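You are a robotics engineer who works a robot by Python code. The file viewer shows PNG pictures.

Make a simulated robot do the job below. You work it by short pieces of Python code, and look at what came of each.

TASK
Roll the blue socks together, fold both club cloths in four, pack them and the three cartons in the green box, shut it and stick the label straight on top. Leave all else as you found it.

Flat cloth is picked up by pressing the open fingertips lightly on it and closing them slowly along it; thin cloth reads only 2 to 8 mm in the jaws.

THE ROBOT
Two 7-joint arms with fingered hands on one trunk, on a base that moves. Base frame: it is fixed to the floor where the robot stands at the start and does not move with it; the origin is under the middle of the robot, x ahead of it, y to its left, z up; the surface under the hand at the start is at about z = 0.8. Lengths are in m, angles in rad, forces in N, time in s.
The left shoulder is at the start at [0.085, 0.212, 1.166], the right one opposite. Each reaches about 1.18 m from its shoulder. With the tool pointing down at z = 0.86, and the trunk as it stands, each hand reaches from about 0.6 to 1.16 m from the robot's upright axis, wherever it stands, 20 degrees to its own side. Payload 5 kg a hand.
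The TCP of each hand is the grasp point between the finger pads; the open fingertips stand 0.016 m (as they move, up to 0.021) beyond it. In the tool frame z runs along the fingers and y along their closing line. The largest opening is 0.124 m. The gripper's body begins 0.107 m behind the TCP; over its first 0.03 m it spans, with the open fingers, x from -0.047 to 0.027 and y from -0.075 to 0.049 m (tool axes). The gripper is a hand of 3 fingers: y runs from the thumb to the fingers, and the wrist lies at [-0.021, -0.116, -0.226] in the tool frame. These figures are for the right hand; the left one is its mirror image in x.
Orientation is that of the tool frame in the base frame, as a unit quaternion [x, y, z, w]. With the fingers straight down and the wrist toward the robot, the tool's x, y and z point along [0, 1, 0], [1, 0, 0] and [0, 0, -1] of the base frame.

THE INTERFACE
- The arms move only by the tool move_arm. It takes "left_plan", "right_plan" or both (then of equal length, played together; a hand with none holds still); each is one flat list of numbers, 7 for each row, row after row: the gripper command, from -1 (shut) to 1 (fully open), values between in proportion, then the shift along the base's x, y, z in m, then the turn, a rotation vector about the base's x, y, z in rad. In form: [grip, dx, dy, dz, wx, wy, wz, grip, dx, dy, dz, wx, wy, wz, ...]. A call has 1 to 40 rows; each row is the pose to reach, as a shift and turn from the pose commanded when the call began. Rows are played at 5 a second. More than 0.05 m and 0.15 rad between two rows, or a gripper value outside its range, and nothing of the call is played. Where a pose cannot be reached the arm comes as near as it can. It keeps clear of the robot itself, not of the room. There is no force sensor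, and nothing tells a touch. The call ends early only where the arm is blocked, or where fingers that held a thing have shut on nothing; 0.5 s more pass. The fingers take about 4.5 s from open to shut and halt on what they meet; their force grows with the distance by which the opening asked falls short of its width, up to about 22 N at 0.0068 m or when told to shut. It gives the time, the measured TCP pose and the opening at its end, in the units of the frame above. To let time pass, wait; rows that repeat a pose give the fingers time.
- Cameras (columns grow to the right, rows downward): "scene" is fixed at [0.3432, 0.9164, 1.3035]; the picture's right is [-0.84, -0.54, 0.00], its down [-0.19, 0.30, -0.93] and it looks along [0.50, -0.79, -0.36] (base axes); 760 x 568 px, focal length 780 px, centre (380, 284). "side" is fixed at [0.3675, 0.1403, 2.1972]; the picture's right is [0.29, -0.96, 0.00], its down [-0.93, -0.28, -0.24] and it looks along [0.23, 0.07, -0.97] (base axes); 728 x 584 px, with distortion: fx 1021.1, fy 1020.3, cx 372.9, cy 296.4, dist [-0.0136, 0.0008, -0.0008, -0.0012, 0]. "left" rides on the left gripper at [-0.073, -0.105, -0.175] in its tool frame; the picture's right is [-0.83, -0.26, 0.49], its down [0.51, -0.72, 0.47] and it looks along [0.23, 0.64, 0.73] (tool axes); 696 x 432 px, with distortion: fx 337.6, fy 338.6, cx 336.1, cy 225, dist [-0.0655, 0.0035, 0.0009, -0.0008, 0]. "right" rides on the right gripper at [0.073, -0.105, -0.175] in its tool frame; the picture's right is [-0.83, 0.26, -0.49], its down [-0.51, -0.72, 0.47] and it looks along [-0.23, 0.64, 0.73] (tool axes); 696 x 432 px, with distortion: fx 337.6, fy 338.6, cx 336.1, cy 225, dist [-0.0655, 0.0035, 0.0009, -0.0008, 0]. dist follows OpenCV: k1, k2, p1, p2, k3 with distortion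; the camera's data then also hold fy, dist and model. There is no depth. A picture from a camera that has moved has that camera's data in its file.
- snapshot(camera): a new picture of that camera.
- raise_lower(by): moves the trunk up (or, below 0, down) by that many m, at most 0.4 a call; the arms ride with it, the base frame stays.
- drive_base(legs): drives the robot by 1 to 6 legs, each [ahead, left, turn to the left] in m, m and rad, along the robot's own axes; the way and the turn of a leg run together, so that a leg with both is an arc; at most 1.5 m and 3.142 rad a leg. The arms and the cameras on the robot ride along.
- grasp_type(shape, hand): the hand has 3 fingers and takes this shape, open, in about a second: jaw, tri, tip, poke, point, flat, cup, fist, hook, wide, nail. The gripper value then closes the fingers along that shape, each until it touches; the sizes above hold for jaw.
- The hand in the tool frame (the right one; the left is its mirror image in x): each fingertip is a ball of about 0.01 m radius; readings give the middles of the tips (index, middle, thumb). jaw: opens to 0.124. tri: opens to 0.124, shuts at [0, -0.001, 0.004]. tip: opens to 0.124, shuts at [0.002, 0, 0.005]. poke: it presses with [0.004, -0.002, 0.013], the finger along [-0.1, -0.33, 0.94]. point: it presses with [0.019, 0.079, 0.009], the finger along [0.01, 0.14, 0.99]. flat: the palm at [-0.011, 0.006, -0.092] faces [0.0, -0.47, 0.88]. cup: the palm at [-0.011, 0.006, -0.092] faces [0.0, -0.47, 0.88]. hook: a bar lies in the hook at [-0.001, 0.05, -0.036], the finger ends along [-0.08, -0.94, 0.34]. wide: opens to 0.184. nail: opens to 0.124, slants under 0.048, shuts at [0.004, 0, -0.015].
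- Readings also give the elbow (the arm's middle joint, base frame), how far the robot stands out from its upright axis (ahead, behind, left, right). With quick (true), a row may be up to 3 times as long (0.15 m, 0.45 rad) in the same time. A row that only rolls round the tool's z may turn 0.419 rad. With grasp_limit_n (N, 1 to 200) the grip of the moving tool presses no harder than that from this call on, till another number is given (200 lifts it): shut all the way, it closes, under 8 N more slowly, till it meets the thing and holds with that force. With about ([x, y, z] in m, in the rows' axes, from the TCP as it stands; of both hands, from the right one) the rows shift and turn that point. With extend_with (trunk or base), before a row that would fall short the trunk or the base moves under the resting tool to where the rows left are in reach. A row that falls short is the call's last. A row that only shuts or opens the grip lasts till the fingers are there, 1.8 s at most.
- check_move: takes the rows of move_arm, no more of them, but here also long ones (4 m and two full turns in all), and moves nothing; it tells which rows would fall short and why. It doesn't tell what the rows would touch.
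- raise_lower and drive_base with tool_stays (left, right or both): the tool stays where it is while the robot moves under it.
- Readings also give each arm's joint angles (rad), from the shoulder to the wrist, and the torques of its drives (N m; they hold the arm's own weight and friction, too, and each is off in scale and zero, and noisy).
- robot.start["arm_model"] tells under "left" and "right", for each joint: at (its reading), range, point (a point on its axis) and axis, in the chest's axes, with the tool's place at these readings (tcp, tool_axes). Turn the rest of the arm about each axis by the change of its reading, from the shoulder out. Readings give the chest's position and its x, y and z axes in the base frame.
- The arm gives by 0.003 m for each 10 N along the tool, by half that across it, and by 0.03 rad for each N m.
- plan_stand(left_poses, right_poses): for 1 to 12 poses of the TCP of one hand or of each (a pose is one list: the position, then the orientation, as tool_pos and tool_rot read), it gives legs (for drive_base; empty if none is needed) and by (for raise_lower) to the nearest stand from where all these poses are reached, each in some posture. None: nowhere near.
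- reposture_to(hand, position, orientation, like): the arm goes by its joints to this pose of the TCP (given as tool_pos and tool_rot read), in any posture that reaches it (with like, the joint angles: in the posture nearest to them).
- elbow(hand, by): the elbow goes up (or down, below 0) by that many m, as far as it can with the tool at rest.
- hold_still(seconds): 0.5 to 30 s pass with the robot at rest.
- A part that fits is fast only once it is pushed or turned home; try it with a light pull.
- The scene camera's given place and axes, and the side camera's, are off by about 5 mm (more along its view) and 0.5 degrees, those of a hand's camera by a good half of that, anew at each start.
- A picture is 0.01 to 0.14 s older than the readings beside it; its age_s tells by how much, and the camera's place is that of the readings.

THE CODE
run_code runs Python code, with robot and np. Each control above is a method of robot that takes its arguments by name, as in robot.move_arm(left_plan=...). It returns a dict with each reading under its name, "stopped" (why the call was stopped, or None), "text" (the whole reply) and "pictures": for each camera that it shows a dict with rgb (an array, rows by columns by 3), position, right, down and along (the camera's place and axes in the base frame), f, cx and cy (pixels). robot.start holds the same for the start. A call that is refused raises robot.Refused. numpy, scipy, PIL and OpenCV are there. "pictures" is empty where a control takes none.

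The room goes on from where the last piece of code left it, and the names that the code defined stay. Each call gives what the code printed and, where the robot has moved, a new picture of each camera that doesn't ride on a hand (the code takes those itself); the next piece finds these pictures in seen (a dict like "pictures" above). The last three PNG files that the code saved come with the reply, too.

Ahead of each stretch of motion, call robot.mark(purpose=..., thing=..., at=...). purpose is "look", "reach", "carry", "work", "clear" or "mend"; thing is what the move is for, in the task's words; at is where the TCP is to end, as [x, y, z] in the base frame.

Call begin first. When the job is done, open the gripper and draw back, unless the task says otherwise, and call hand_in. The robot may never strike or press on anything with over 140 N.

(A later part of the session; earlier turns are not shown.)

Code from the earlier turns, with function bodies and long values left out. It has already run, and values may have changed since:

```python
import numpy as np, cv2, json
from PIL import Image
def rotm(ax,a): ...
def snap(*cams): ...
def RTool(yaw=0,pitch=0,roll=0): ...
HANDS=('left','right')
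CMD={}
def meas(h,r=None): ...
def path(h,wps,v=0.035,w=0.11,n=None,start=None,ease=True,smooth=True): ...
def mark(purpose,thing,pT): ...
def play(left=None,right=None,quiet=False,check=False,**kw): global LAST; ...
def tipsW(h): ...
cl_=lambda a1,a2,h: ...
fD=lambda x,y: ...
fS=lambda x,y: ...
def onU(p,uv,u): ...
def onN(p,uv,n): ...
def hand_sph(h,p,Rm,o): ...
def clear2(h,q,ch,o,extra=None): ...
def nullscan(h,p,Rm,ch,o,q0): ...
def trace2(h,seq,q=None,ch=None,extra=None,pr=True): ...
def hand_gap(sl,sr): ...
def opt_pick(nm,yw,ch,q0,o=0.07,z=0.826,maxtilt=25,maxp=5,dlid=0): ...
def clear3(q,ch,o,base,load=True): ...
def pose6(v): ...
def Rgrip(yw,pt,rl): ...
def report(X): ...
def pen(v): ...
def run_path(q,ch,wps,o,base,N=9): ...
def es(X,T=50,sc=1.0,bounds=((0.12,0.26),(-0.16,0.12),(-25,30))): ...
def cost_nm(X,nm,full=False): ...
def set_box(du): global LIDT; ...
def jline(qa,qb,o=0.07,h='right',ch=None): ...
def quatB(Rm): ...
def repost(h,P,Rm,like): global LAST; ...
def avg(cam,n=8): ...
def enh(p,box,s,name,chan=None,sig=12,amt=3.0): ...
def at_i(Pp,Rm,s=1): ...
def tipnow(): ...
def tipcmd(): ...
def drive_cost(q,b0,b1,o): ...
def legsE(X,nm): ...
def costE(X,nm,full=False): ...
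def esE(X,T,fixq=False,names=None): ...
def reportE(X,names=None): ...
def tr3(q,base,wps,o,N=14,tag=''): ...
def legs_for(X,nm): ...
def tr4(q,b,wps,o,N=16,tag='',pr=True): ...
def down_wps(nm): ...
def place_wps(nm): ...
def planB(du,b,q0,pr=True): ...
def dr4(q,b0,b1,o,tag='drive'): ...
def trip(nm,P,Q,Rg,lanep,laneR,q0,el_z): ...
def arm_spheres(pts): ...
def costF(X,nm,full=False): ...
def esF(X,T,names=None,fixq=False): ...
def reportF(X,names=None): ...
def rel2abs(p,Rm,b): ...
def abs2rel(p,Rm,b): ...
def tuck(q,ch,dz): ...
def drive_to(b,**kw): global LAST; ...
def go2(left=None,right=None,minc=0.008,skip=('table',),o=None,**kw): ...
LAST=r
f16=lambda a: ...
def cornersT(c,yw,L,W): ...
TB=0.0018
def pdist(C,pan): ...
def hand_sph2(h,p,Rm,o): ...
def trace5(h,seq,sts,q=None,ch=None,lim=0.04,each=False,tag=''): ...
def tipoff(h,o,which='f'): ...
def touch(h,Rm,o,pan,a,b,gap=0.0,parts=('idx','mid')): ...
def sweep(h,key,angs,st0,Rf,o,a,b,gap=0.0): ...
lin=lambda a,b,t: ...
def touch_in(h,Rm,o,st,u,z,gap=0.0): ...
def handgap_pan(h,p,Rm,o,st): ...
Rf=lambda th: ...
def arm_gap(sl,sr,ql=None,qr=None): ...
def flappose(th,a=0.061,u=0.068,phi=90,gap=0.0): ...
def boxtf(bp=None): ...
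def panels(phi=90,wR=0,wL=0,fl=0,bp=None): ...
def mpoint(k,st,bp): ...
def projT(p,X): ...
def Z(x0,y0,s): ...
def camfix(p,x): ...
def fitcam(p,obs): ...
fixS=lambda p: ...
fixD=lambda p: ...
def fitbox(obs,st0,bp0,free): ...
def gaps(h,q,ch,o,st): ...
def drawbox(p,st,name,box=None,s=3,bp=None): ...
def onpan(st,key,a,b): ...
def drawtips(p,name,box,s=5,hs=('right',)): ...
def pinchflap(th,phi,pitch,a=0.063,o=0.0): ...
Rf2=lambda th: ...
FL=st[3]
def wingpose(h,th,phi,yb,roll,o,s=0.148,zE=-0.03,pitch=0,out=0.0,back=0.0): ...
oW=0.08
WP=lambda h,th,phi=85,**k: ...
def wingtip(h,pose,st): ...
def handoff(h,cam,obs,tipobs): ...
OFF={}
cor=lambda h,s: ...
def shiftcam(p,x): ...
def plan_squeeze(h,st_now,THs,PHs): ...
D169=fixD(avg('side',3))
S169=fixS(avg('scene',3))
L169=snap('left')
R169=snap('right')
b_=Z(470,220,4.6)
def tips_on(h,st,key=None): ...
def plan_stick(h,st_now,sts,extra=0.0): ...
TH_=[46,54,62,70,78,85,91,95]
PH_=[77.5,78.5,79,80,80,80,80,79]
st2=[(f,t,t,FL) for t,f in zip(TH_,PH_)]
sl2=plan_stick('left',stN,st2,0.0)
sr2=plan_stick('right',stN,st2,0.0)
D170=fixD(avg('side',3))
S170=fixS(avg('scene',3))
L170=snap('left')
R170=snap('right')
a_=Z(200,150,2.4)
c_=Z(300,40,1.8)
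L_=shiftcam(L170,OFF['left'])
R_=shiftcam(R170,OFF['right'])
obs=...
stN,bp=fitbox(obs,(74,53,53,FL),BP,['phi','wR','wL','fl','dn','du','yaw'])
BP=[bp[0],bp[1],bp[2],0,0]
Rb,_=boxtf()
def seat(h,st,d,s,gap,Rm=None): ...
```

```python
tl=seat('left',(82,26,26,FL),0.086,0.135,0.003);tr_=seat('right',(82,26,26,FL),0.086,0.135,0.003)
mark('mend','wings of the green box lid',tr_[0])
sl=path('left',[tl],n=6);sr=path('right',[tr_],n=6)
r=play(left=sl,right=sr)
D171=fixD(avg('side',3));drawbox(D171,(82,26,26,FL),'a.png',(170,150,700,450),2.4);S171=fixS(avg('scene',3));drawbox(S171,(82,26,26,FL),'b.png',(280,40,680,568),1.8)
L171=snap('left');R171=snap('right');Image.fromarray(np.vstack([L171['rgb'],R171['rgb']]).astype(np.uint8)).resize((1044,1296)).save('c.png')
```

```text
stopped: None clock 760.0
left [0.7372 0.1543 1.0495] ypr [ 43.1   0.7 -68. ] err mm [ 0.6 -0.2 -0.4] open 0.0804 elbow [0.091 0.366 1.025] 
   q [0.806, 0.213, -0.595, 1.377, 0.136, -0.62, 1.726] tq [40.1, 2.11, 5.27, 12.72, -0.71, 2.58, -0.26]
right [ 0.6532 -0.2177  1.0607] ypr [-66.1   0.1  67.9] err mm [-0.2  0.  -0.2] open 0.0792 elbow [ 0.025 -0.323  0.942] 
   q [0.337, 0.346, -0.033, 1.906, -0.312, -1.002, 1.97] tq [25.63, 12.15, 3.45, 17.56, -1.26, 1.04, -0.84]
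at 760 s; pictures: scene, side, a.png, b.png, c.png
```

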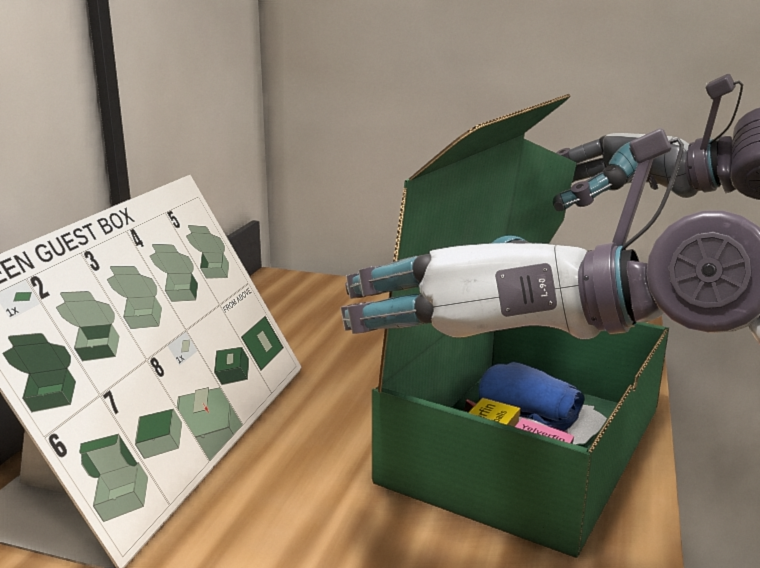

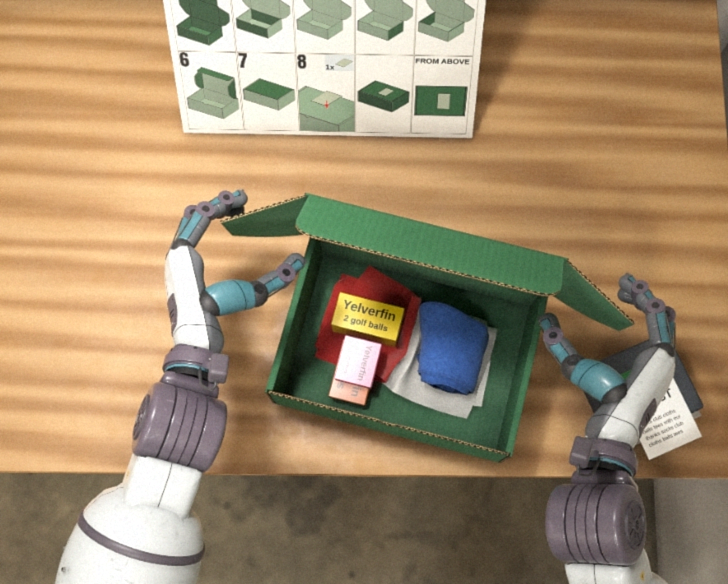

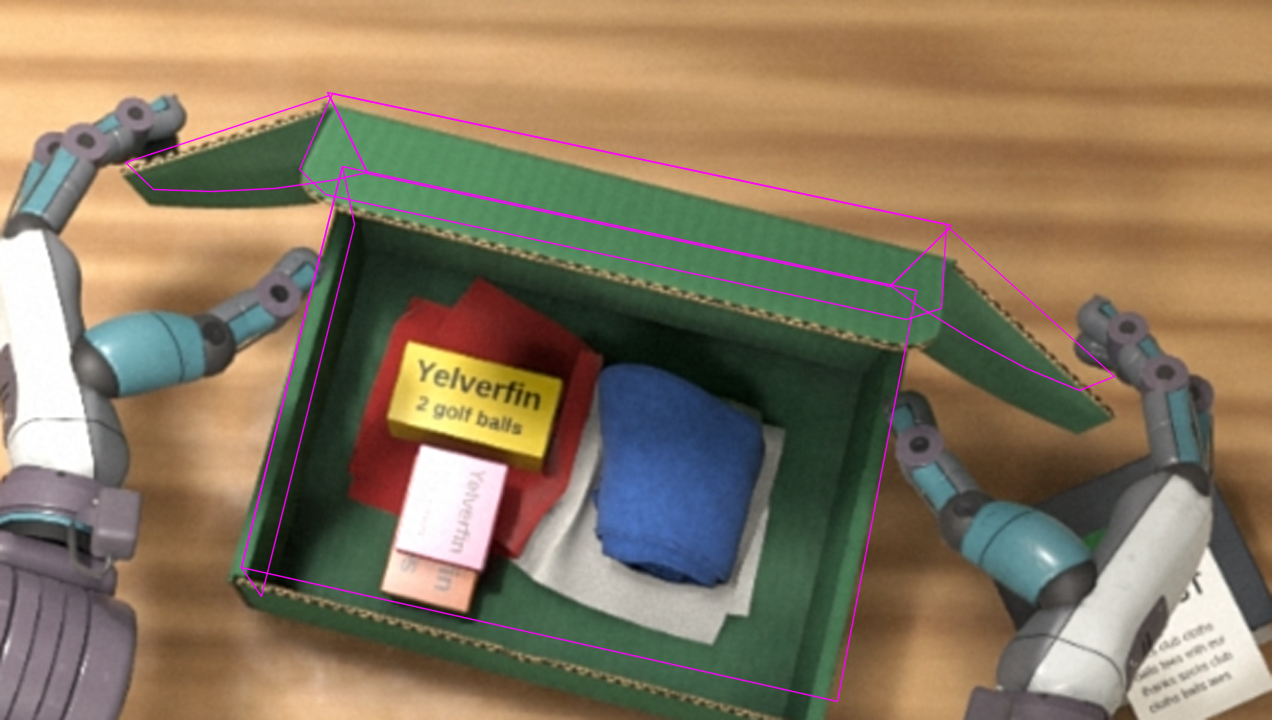

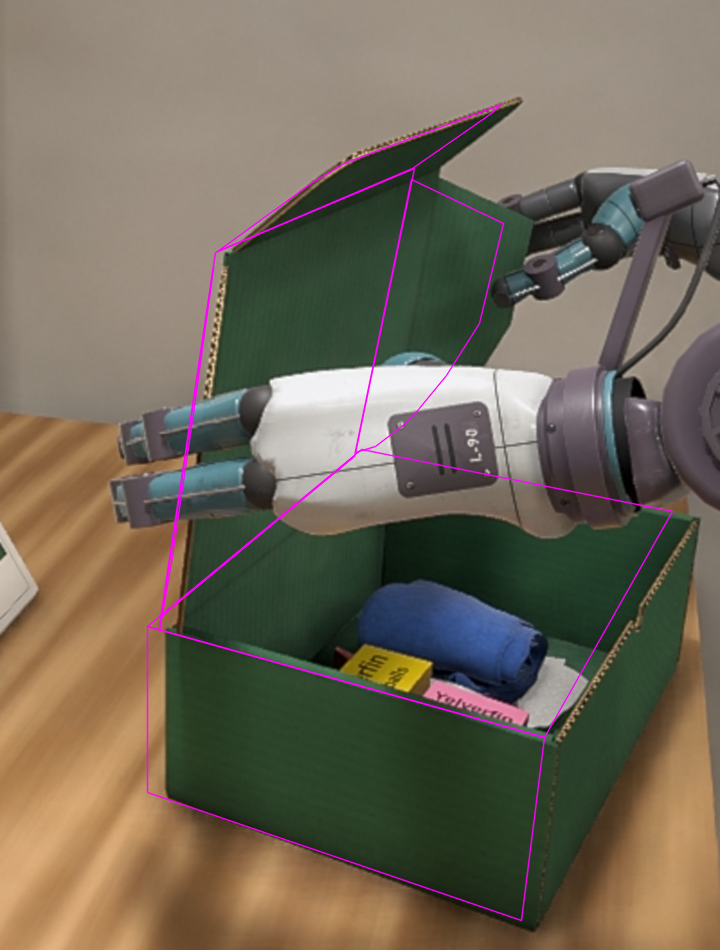

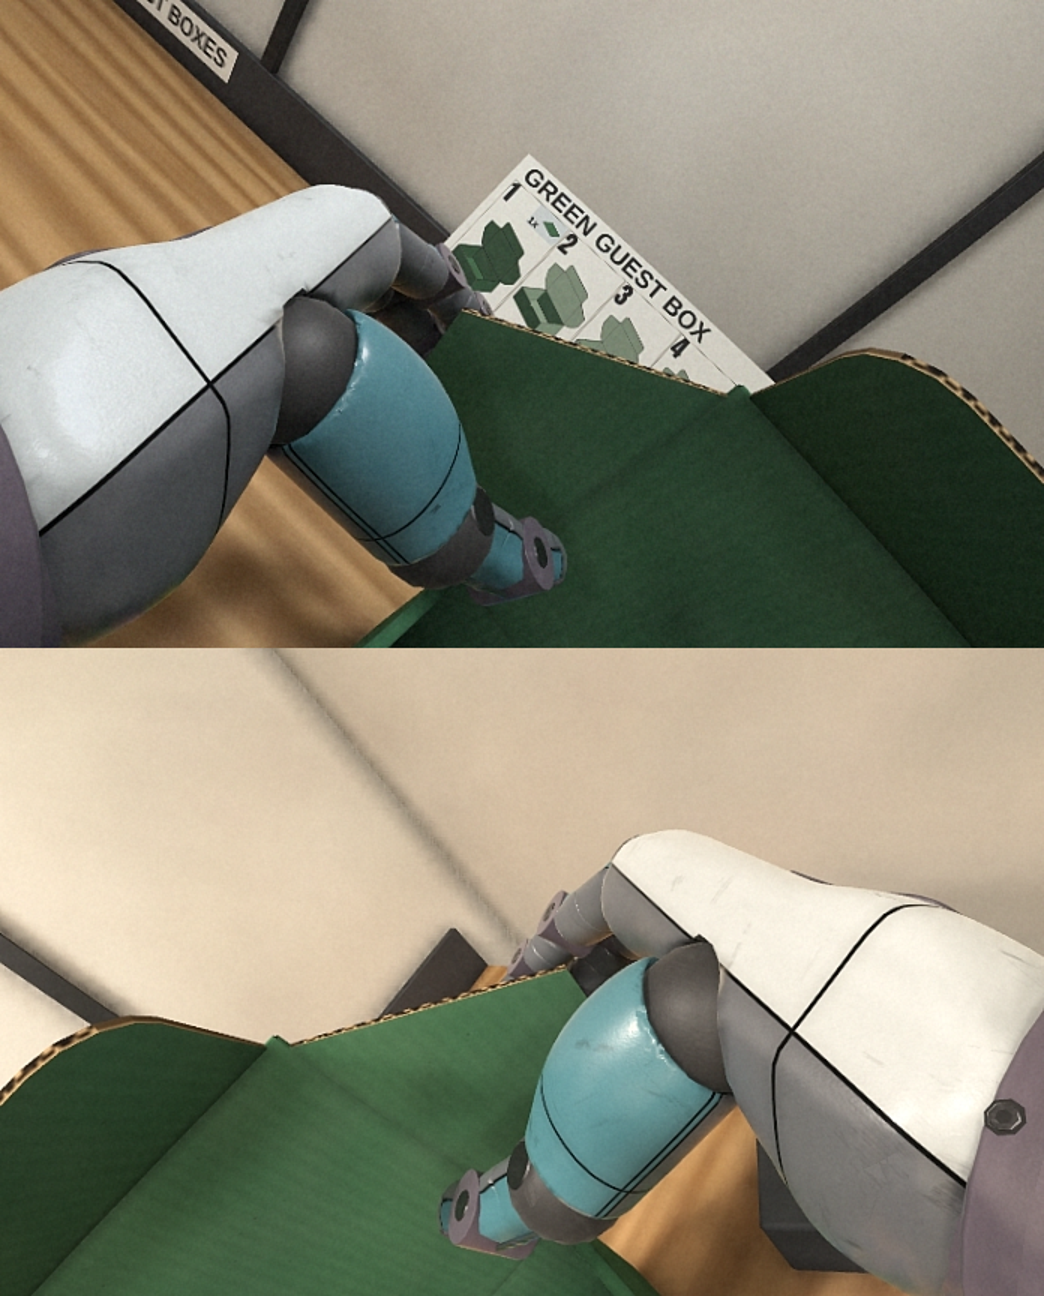

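```python
a_=Z(170,150,2.4);c_=Z(280,40,1.8)
L_=shiftcam(L171,OFF['left']);R_=shiftcam(R171,OFF['right'])
obs=[(S171,'FLt',c_(556,743)),(S171,'FLb',c_(536,931)),(S171,'BLt',c_(165,629)),(S171,'BLb',c_(168,796)),(S171,'cL',c_(226,252)),(S171,'FRt',c_(699,520)),(S171,'fR',c_(516,99)),(S171,'wRt',c_(532,221)),
(D171,'cL',a_(331,103)),(D171,'cR',a_(954,261)),(D171,'fL',a_(326,199)),(D171,'fR',a_(905,348)),(D171,'wLl',a_(150,204)),(D171,'wLt',a_(123,171)),(D171,'wRl',a_(1078,433)),(D171,'wRt',a_(1113,413)),(D171,'FLt',a_(228,578)),(D171,'FRt',(511,455)),(L_,'cL',np.array([738,385])/1.5),(R_,'cR',np.array([275,1036-648])/1.5),(L_,'wLt',np.array([464,310])/1.5),(R_,'wRt',np.array([566,965-648])/1.5)]
stN,bp=fitbox(obs,(82,26,26,FL),BP,['phi','wR','wL','fl','dn','du','yaw'])
BP=[bp[0],bp[1],bp[2],0,0];YB=BP[2];Rb,_=boxtf();eN=Rb[:,0];eU=Rb[:,1]
for h in HANDS: print(h,np.round(tips_on(h,stN),4).tolist())
```

```text
{'phi': 82.7959, 'wR': 24.6205, 'wL': 26.0825, 'fl': 40.2215, 'dn': -0.0237, 'du': 0.0106, 'yaw': -14.164, 'tilt': 0.0, 'dz': 0.0}
  res {'FLt': [-0.3, 1.6], 'FLb': [-0.0, 0.6], 'BLt': [-0.7, -0.7], 'BLb': [-3.1, -0.7], 'cL': [5.3, 2.5], 'FRt': [0.2, 1.8], 'fR': [-1.5, -1.6], 'wRt': [-1.7, 2.1], 'cR': [-1.2, -0.6], 'fL': [-1.9, -0.3], 'wLl': [0.8, -2.2], 'wLt': [1.3, 3.0], 'wRl': [-0.6, -2.4]}
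left [[0.0807, 0.1433, 0.0283], [0.0888, 0.1232, 0.0205], [0.0312, 0.1422, -0.0596]]
right [[0.0714, 0.1423, 0.0367], [0.0808, 0.1207, 0.0301], [0.0296, 0.1438, -0.055]]
at 760 s; pictures: none, as the robot has not moved
```

```python
RW_={'left':RTool(YB+55,0,-68),'right':RTool(YB-55,0,68)}
TH_=[25,31,38,45,52,59,65];PH_=[82.8,79,76,75,75,76,77];st2=[(f,t,t,FL) for t,f in zip(TH_,PH_)]
dd=lambda t:0.088-0.0105*np.radians(t-25)*0.8
S2={h:[seat(h,s_,dd(s_[1]),0.135,-0.002*(s_[1]-25)/50,RW_[h]) for s_ in st2] for h in HANDS}
pre={h:[seat(h,st2[0],0.087,0.135,0.005,RW_[h])] for h in HANDS}
for h in HANDS: trace5(h,[(p+OFF[h],R_,o) for p,R_,o in S2[h]],st2,lim=0.03)
mark('work','wings of the green box lid',S2['right'][-1][0])
r=play(left=pre['left']+S2['left'],right=pre['right']+S2['right'])
D172=fixD(avg('side',3));drawbox(D172,st2[-1],'a.png',(170,150,700,470),2.4);S172=fixS(avg('scene',3));drawbox(S172,st2[-1],'b.png',(280,40,700,568),1.8)
L172=snap('left');R172=snap('right');Image.fromarray(np.vstack([L172['rgb'],R172['rgb']]).astype(np.uint8)).resize((1044,1296)).save('c.png')
```

```text
left [ 0.69  0.28 -0.6   1.59  0.15 -0.67  1.73] elb [0.04 0.39 1.  ] err 0.0003 marg 0.67 q6 -0.6 dq 0.12 {'wL': (-0.001, 'mid0.3')}
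   right [ 0.24  0.21 -0.1   2.02 -0.53 -1.07  2.03] elb [-0.03 -0.27  0.91] err 0.0003 marg 0.49 q6 -1.04 dq 0.09 {'wR': (-0.001, 'mid0.3')}
stopped: None clock 762.1
left [0.6614 0.1316 1.0351] ypr [ 40.6   0.5 -68. ] err mm [0.9 0.3 0.1] open 0.0813 elbow [0.034 0.382 0.99 ] 
   q [0.67, 0.267, -0.597, 1.593, 0.113, -0.672, 1.737] tq [35.02, 2.04, 3.59, 14.03, -0.29, 2.84, -0.32]
right [ 0.586  -0.1595  1.0461] ypr [-69.3   0.1  67.9] err mm [-0.1 -0.8  0.1] open 0.0798 elbow [-0.028 -0.271  0.914] 
   q [0.237, 0.218, -0.094, 2.04, -0.522, -1.091, 2.021] tq [22.31, 4.91, -0.67, 18.23, -0.99, 1.36, -0.87]
at 762 s; pictures: scene, side, a.png, b.png, c.png
```

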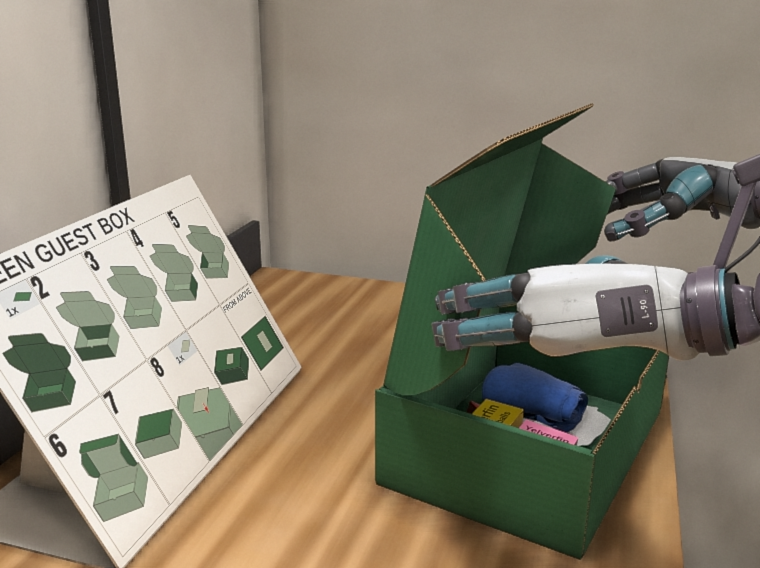

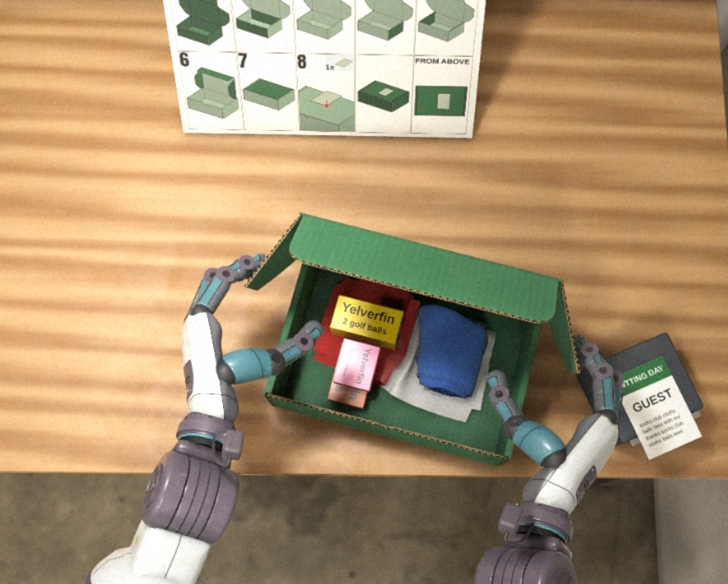

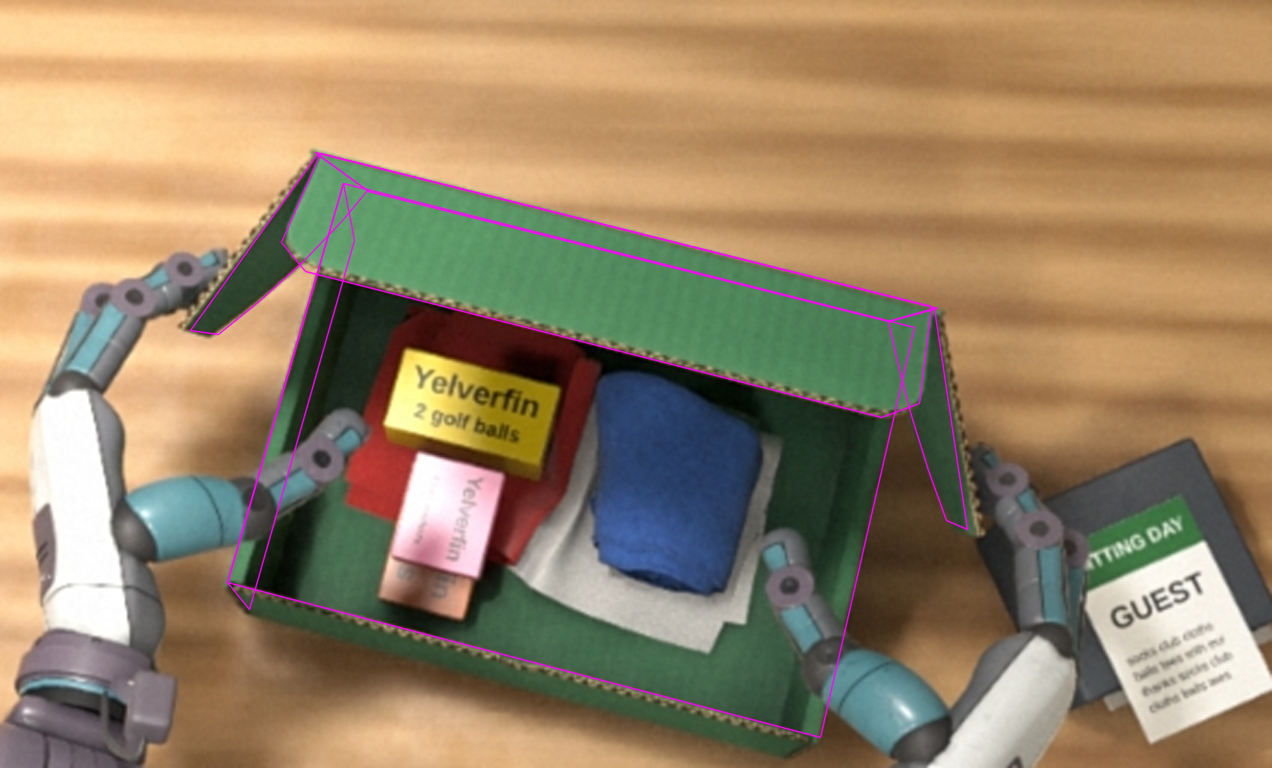

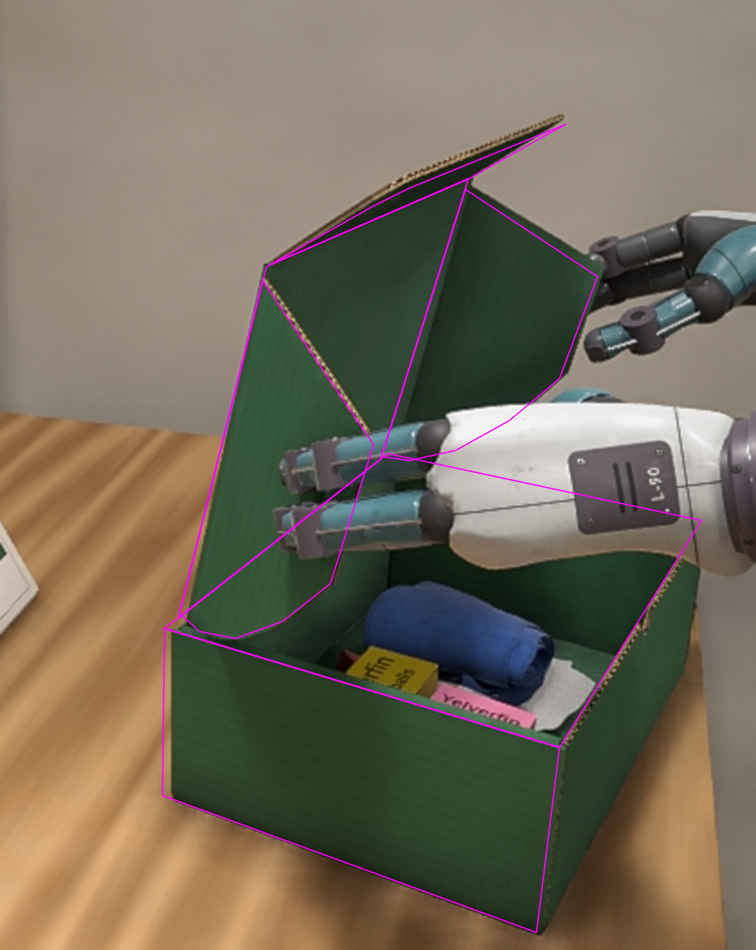

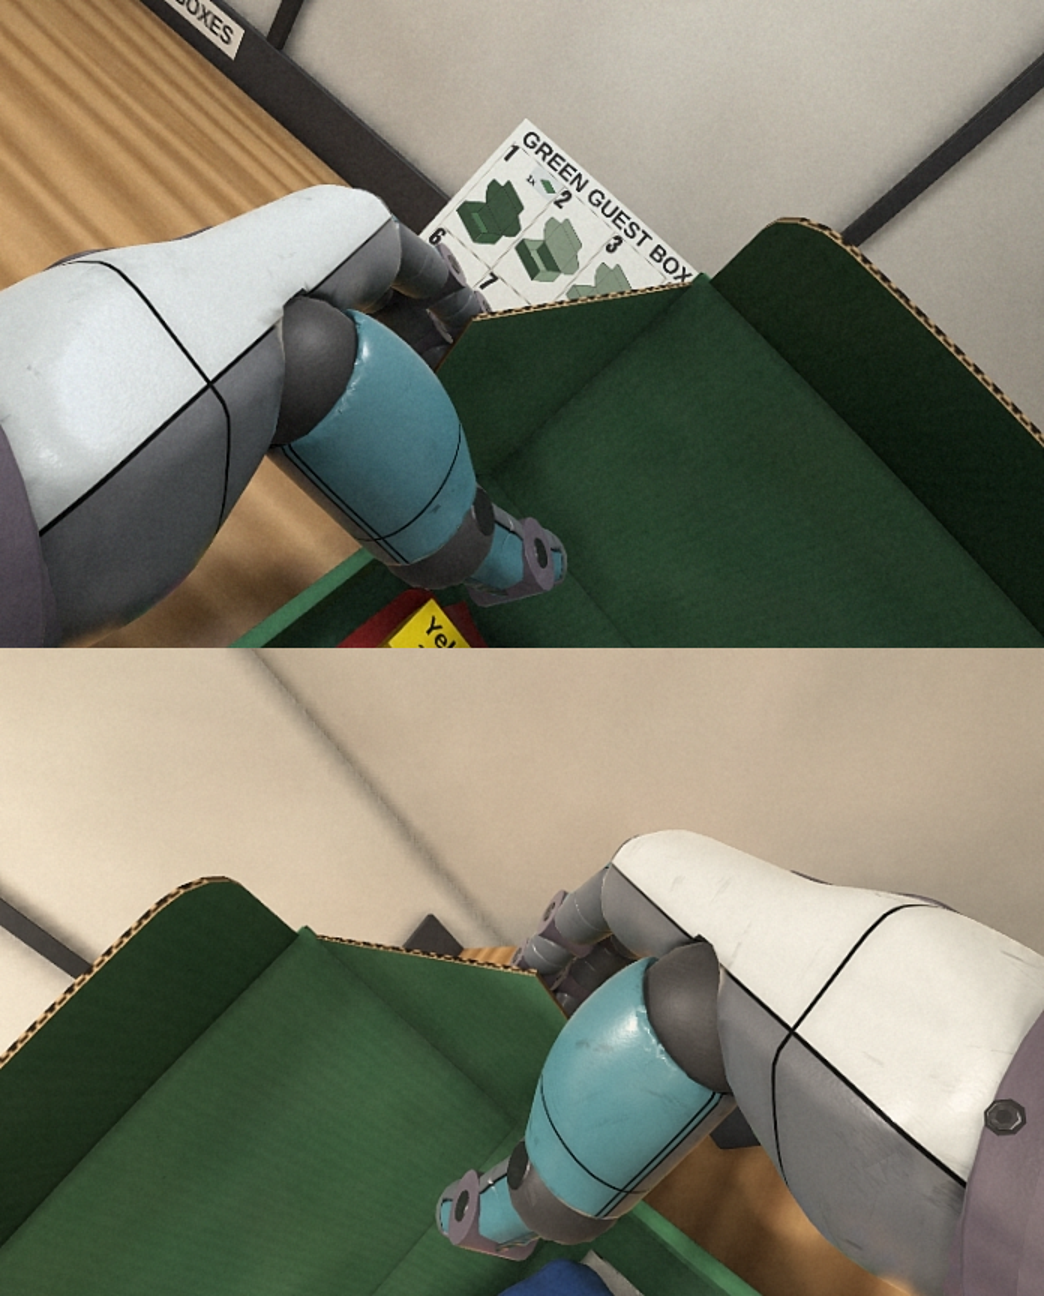

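```python
BP[0]-=0.002
TH_=[72,79,85,91,96];PH_=[78,79,80,80,80];st2=[(f,t,t,FL) for t,f in zip(TH_,PH_)]
S2={h:[seat(h,s_,dd(s_[1])-0.002,0.135,-0.002-0.001*(s_[1]-65)/30,RW_[h]) for s_ in st2] for h in HANDS}
for h in HANDS: print(np.round(CMD[h][0],3),np.round([s[0] for s in S2[h]],3).tolist())
r=play(left=S2['left'],right=S2['right'])
D173=fixD(avg('side',3));drawbox(D173,st2[-1],'a.png',(200,170,640,480),2.8);S173=fixS(avg('scene',3));drawbox(S173,st2[-1],'b.png',(320,40,740,568),1.8)
L173=snap('left');R173=snap('right');Image.fromarray(np.vstack([L173['rgb'],R173['rgb']]).astype(np.uint8)).resize((1044,1296)).save('c.png')
```

```text
[0.661 0.131 1.035] [[0.656, 0.122, 1.036], [0.653, 0.113, 1.037], [0.652, 0.106, 1.039], [0.65, 0.099, 1.039], [0.648, 0.093, 1.039]]
[ 0.586 -0.159  1.046] [[0.586, -0.149, 1.047], [0.588, -0.141, 1.048], [0.591, -0.133, 1.05], [0.592, -0.126, 1.05], [0.594, -0.12, 1.05]]
stopped: None clock 763.9
left [0.6487 0.0924 1.0381] ypr [ 40.7   0.2 -68.1] err mm [ 0.3 -0.1 -0.7] open 0.0819 elbow [0.033 0.359 0.98 ] 
   q [0.651, 0.222, -0.611, 1.634, 0.045, -0.717, 1.763] tq [33.78, -0.02, 2.55, 13.17, -0.16, 2.73, -0.49]
right [ 0.5933 -0.1203  1.0496] ypr [-69.6  -0.1  67.9] err mm [-0.2 -0.5 -0.2] open 0.0801 elbow [-0.006 -0.266  0.918] 
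   q [0.29, 0.223, -0.187, 2.014, -0.574, -1.152, 2.086] tq [22.57, 2.96, -0.08, 17.98, -1.04, 1.38, -0.96]
at 764 s; pictures: scene, side, a.png, b.png, c.png
```

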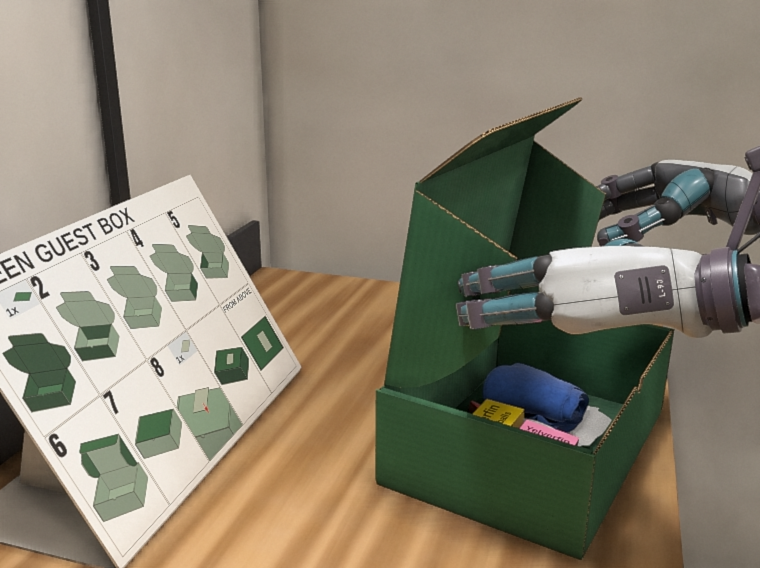

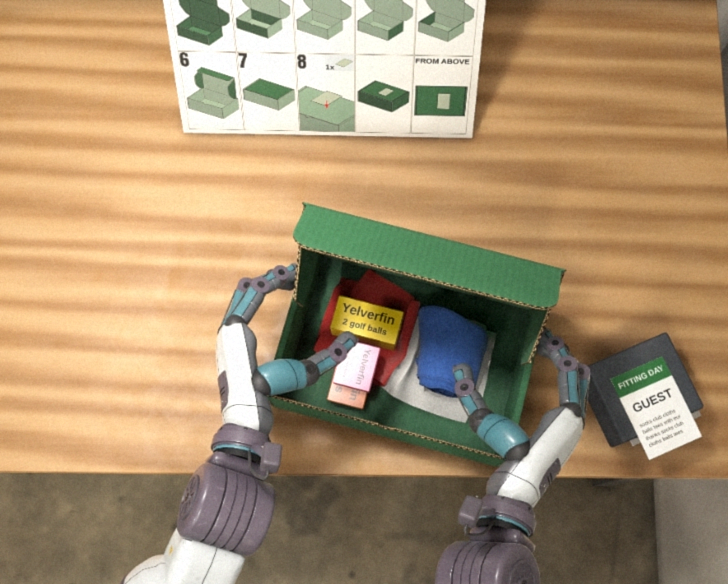

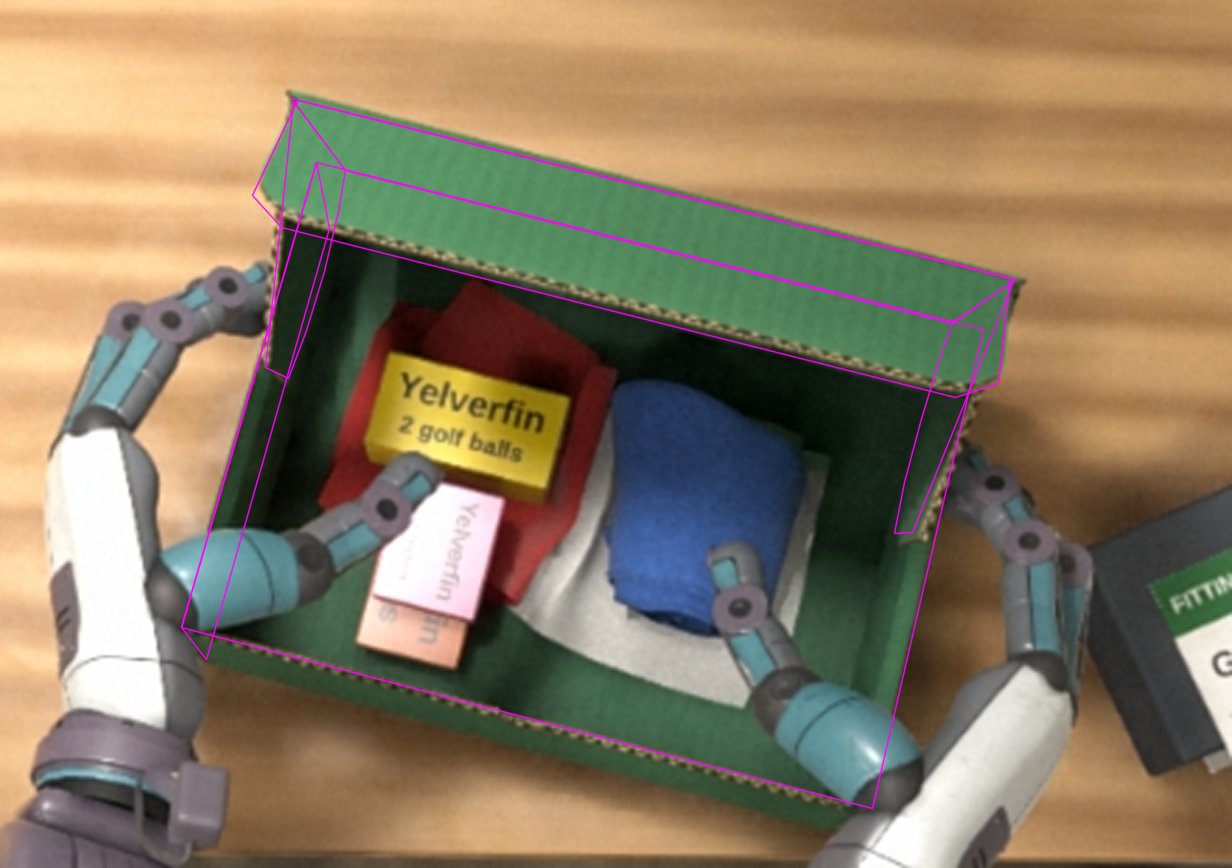

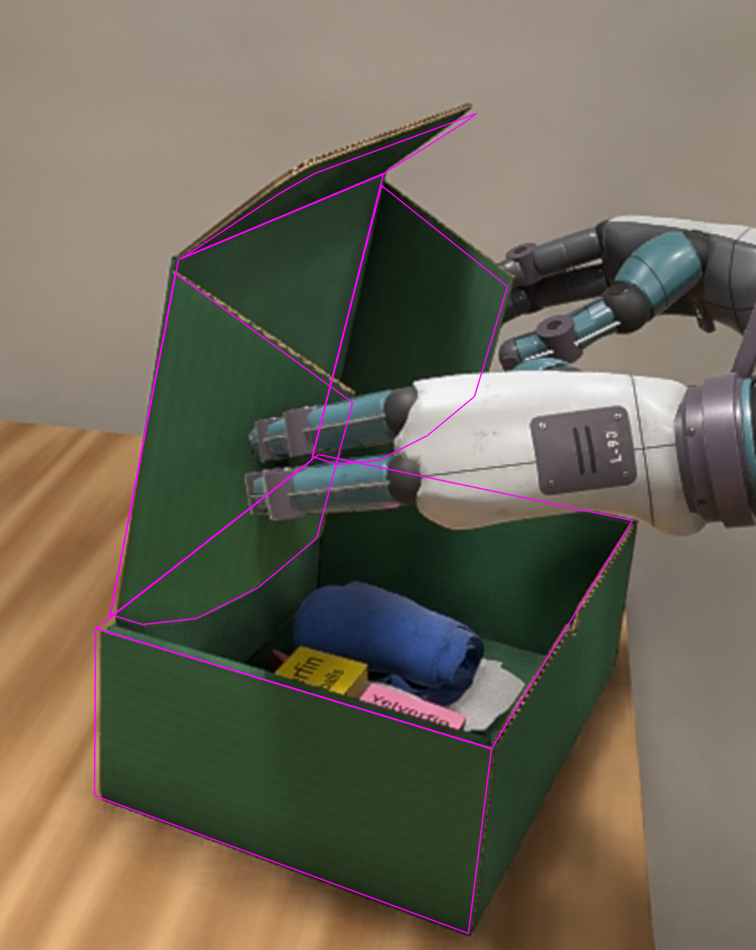

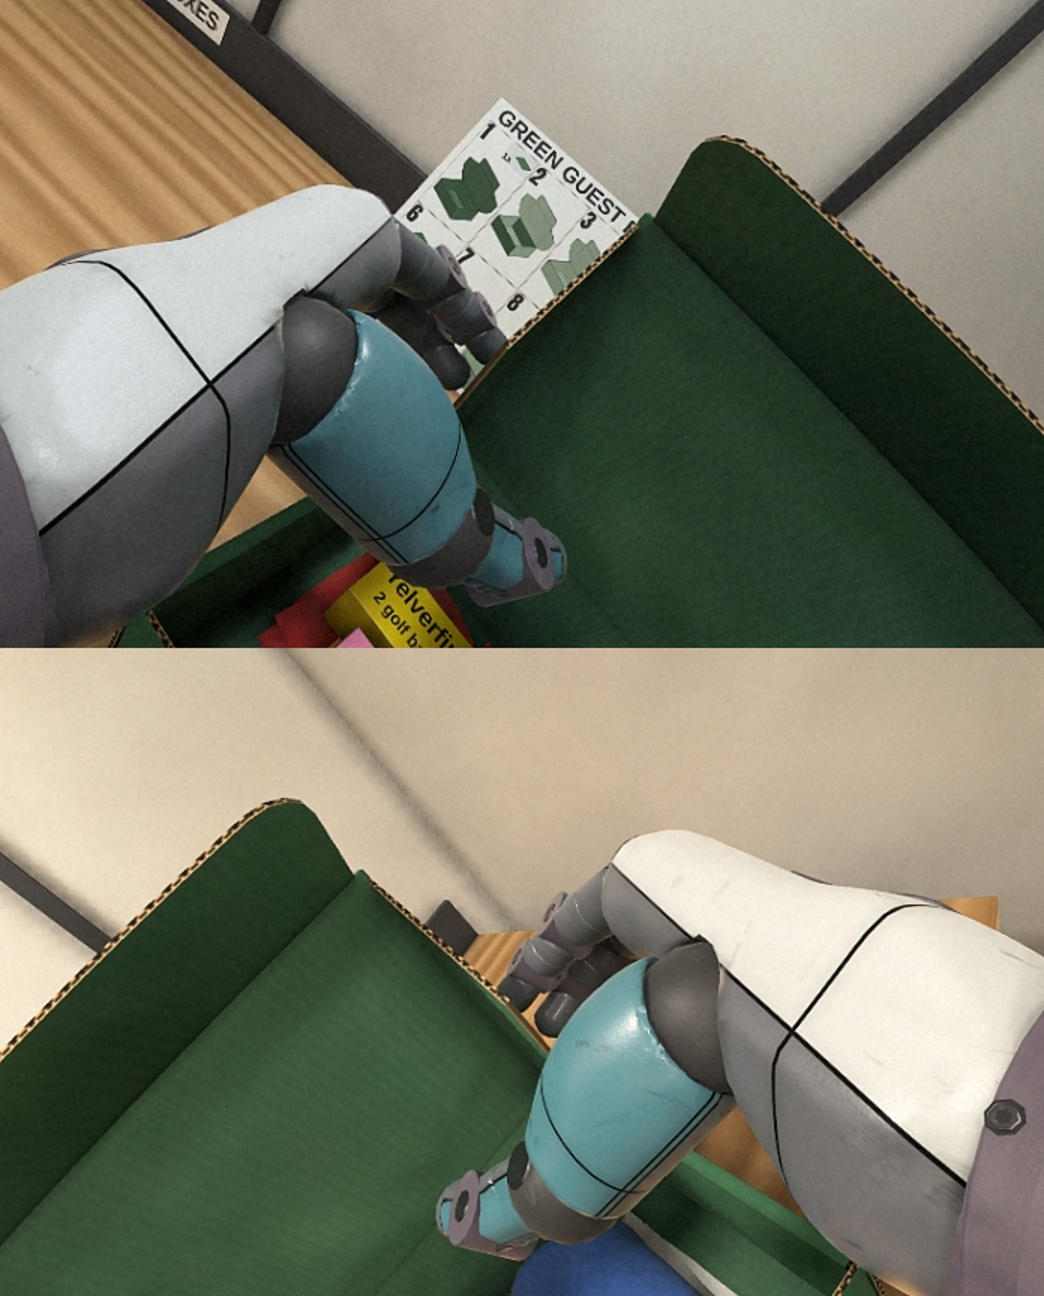

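```python
a_=Z(200,170,2.8);c_=Z(320,40,1.8)
L_=shiftcam(L173,OFF['left']);R_=shiftcam(R173,OFF['right'])
obs=[(S173,'FLt',c_(492,750)),(S173,'FLb',c_(473,936)),(S173,'BLt',c_(101,630)),(S173,'BLb',c_(102,799)),(S173,'cL',c_(173,259)),(S173,'fR',c_(466,105)),(S173,'wRt',c_(514,280)),(S173,'wLt',c_(354,392)),
(D173,'cL',a_(290,93)),(D173,'cR',a_(1022,280)),(D173,'fL',a_(283,215)),(D173,'fR',a_(965,390)),(D173,'wLt',a_(266,368)),(D173,'wRt',a_(921,542)),(L_,'cL',np.array([647,213])/1.5),(R_,'cR',np.array([360,870-648])/1.5),(L_,'wLt',np.array([508,346])/1.5),(R_,'wRt',np.array([503,1002-648])/1.5)]
stN,bp=fitbox(obs,(80,95,95,FL),BP,['phi','wR','wL','fl','dn','du','yaw'])
BP=[bp[0],bp[1],bp[2],0,0];YB=BP[2];Rb,_=boxtf();eN=Rb[:,0];eU=Rb[:,1];FL=stN[3]
for h in HANDS: print(h,np.round(tips_on(h,stN),4).tolist())
def ride(h,st_now,sts,bps=None,rot=False):
    "index tip keeps its place on the wing"
    k='wL' if h=='left' else 'wR';O,e1,e2,m,P=panels(*st_now)[k];tp=np.array(LAST[h+'_fingertips'])[0];p0,R0_,o=CMD[h]
    X_=p0+OFF[h]+R0_@tp-O;c=np.array([X_@e1,X_@e2,X_@m]);out=[]
    for i,st in enumerate(sts):
        bp=BP if bps is None else bps[i];O,e1,e2,m,P=panels(*st,bp=bp)[k];Rm=rotm([0,0,1],np.radians(bp[2]-BP[2]))@R0_
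        out.append((O+c[0]*e1+c[1]*e2+c[2]*m-Rm@tp-OFF[h],Rm,o))
    return out
st3=[(f,stN[1],stN[2],FL) for f in (78,73,67,61,55,50,46,44)]
S3={h:ride(h,stN,st3) for h in HANDS}
for h in HANDS: trace5(h,[(p+OFF[h],R_,o) for p,R_,o in S3[h]],st3,lim=0.035)
print(arm_gap(S3['left'],S3['right']));play(left=S3['left'],right=S3['right'],check=True)
```

```text
{'phi': 81.7327, 'wR': 94.4549, 'wL': 95.819, 'fl': 42.115, 'dn': -0.0305, 'du': 0.0128, 'yaw': -14.6116, 'tilt': 0.0, 'dz': 0.0}
  res {'FLt': [3.5, 1.0], 'FLb': [0.8, 0.9], 'BLt': [0.0, 0.1], 'BLb': [-1.5, -0.9], 'cL': [2.4, 2.0], 'fR': [-3.0, -1.4], 'wRt': [1.6, -0.3], 'wLt': [-0.8, 3.3], 'cR': [-1.2, -2.1], 'fL': [-0.5, -1.7]}
left [[0.0707, 0.1411, 0.0086], [0.0807, 0.1211, 0.0137], [0.1391, 0.1429, -0.0658]]
right [[0.0695, 0.142, 0.0096], [0.0789, 0.1209, 0.0146], [0.1378, 0.1444, -0.0662]]
   left [ 0.5   0.28 -0.59  1.68 -0.01 -0.61  1.78] elb [-0.04  0.37  0.95] err 0.0003 marg 0.64 q6 -0.61 dq 0.03 {'wL': (-0.003, 'idx0'), 'bF': (0.029, 'thb0'), 'bL': (0.013, 'mid0')}
   right [ 0.12  0.19 -0.23  2.   -0.74 -1.03  2.23] elb [-0.08 -0.26  0.9 ] err 0.0003 marg 0.49 q6 -1.03 dq 0.03 {'wR': (-0.003, 'idx0'), 'bF': (0.03, 'thb0'), 'bR': (0.014, 'mid0')}
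0.11
every row is in reach
left fingertips at the last pose, as now bent (base frame): [[0.57, 0.306, 0.961], [0.562, 0.31, 0.94], [0.512, 0.224, 0.954]]
right fingertips at the last pose, as now bent (base frame): [[0.578, 0.014, 0.973], [0.571, 0.009, 0.952], [0.513, 0.092, 0.967]]
at 764 s; pictures: scene, side
```

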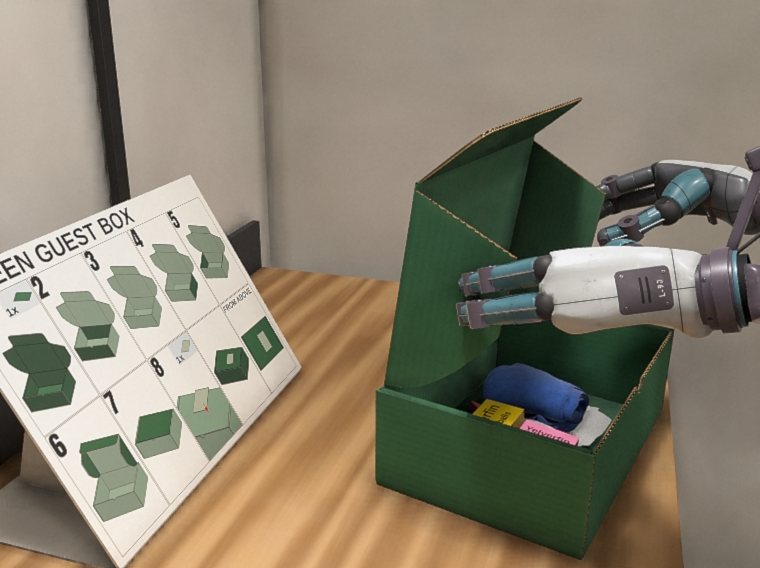

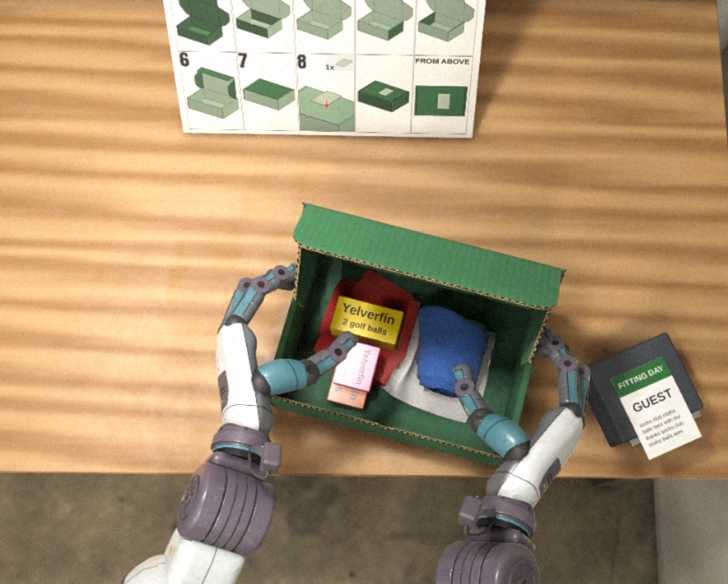

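```python
mark('work','lid of the green box',S3['right'][-1][0])
r=play(left=S3['left'],right=S3['right'])
D174=fixD(avg('side',3));drawbox(D174,st3[-1],'a.png',(200,190,640,500),2.8);S174=fixS(avg('scene',3));drawbox(S174,st3[-1],'b.png',(340,140,760,568),2.2)
L174=snap('left');R174=snap('right');Image.fromarray(np.vstack([L174['rgb'],R174['rgb']]).astype(np.uint8)).resize((1044,1296)).save('c.png')
```

```text
stopped: None clock 766.8
left [0.5902 0.1075 0.9555] ypr [ 40.5   0.3 -67.9] err mm [ 0.4 -0.3 -0.4] open 0.0816 elbow [-0.041  0.367  0.946] 
   q [0.485, 0.267, -0.593, 1.677, -0.03, -0.6, 1.789] tq [28.89, 2.75, 4.34, 13.8, -0.56, 2.56, -0.34]
right [ 0.5347 -0.1044  0.9686] ypr [-69.5  -0.1  67.9] err mm [ 0.5 -0.1  0.9] open 0.0801 elbow [-0.08  -0.277  0.906] 
   q [0.127, 0.22, -0.246, 2.016, -0.721, -1.068, 2.248] tq [17.26, 2.74, 1.18, 18.3, -1.52, 0.67, -0.86]
at 767 s; pictures: scene, side, a.png, b.png, c.png
```

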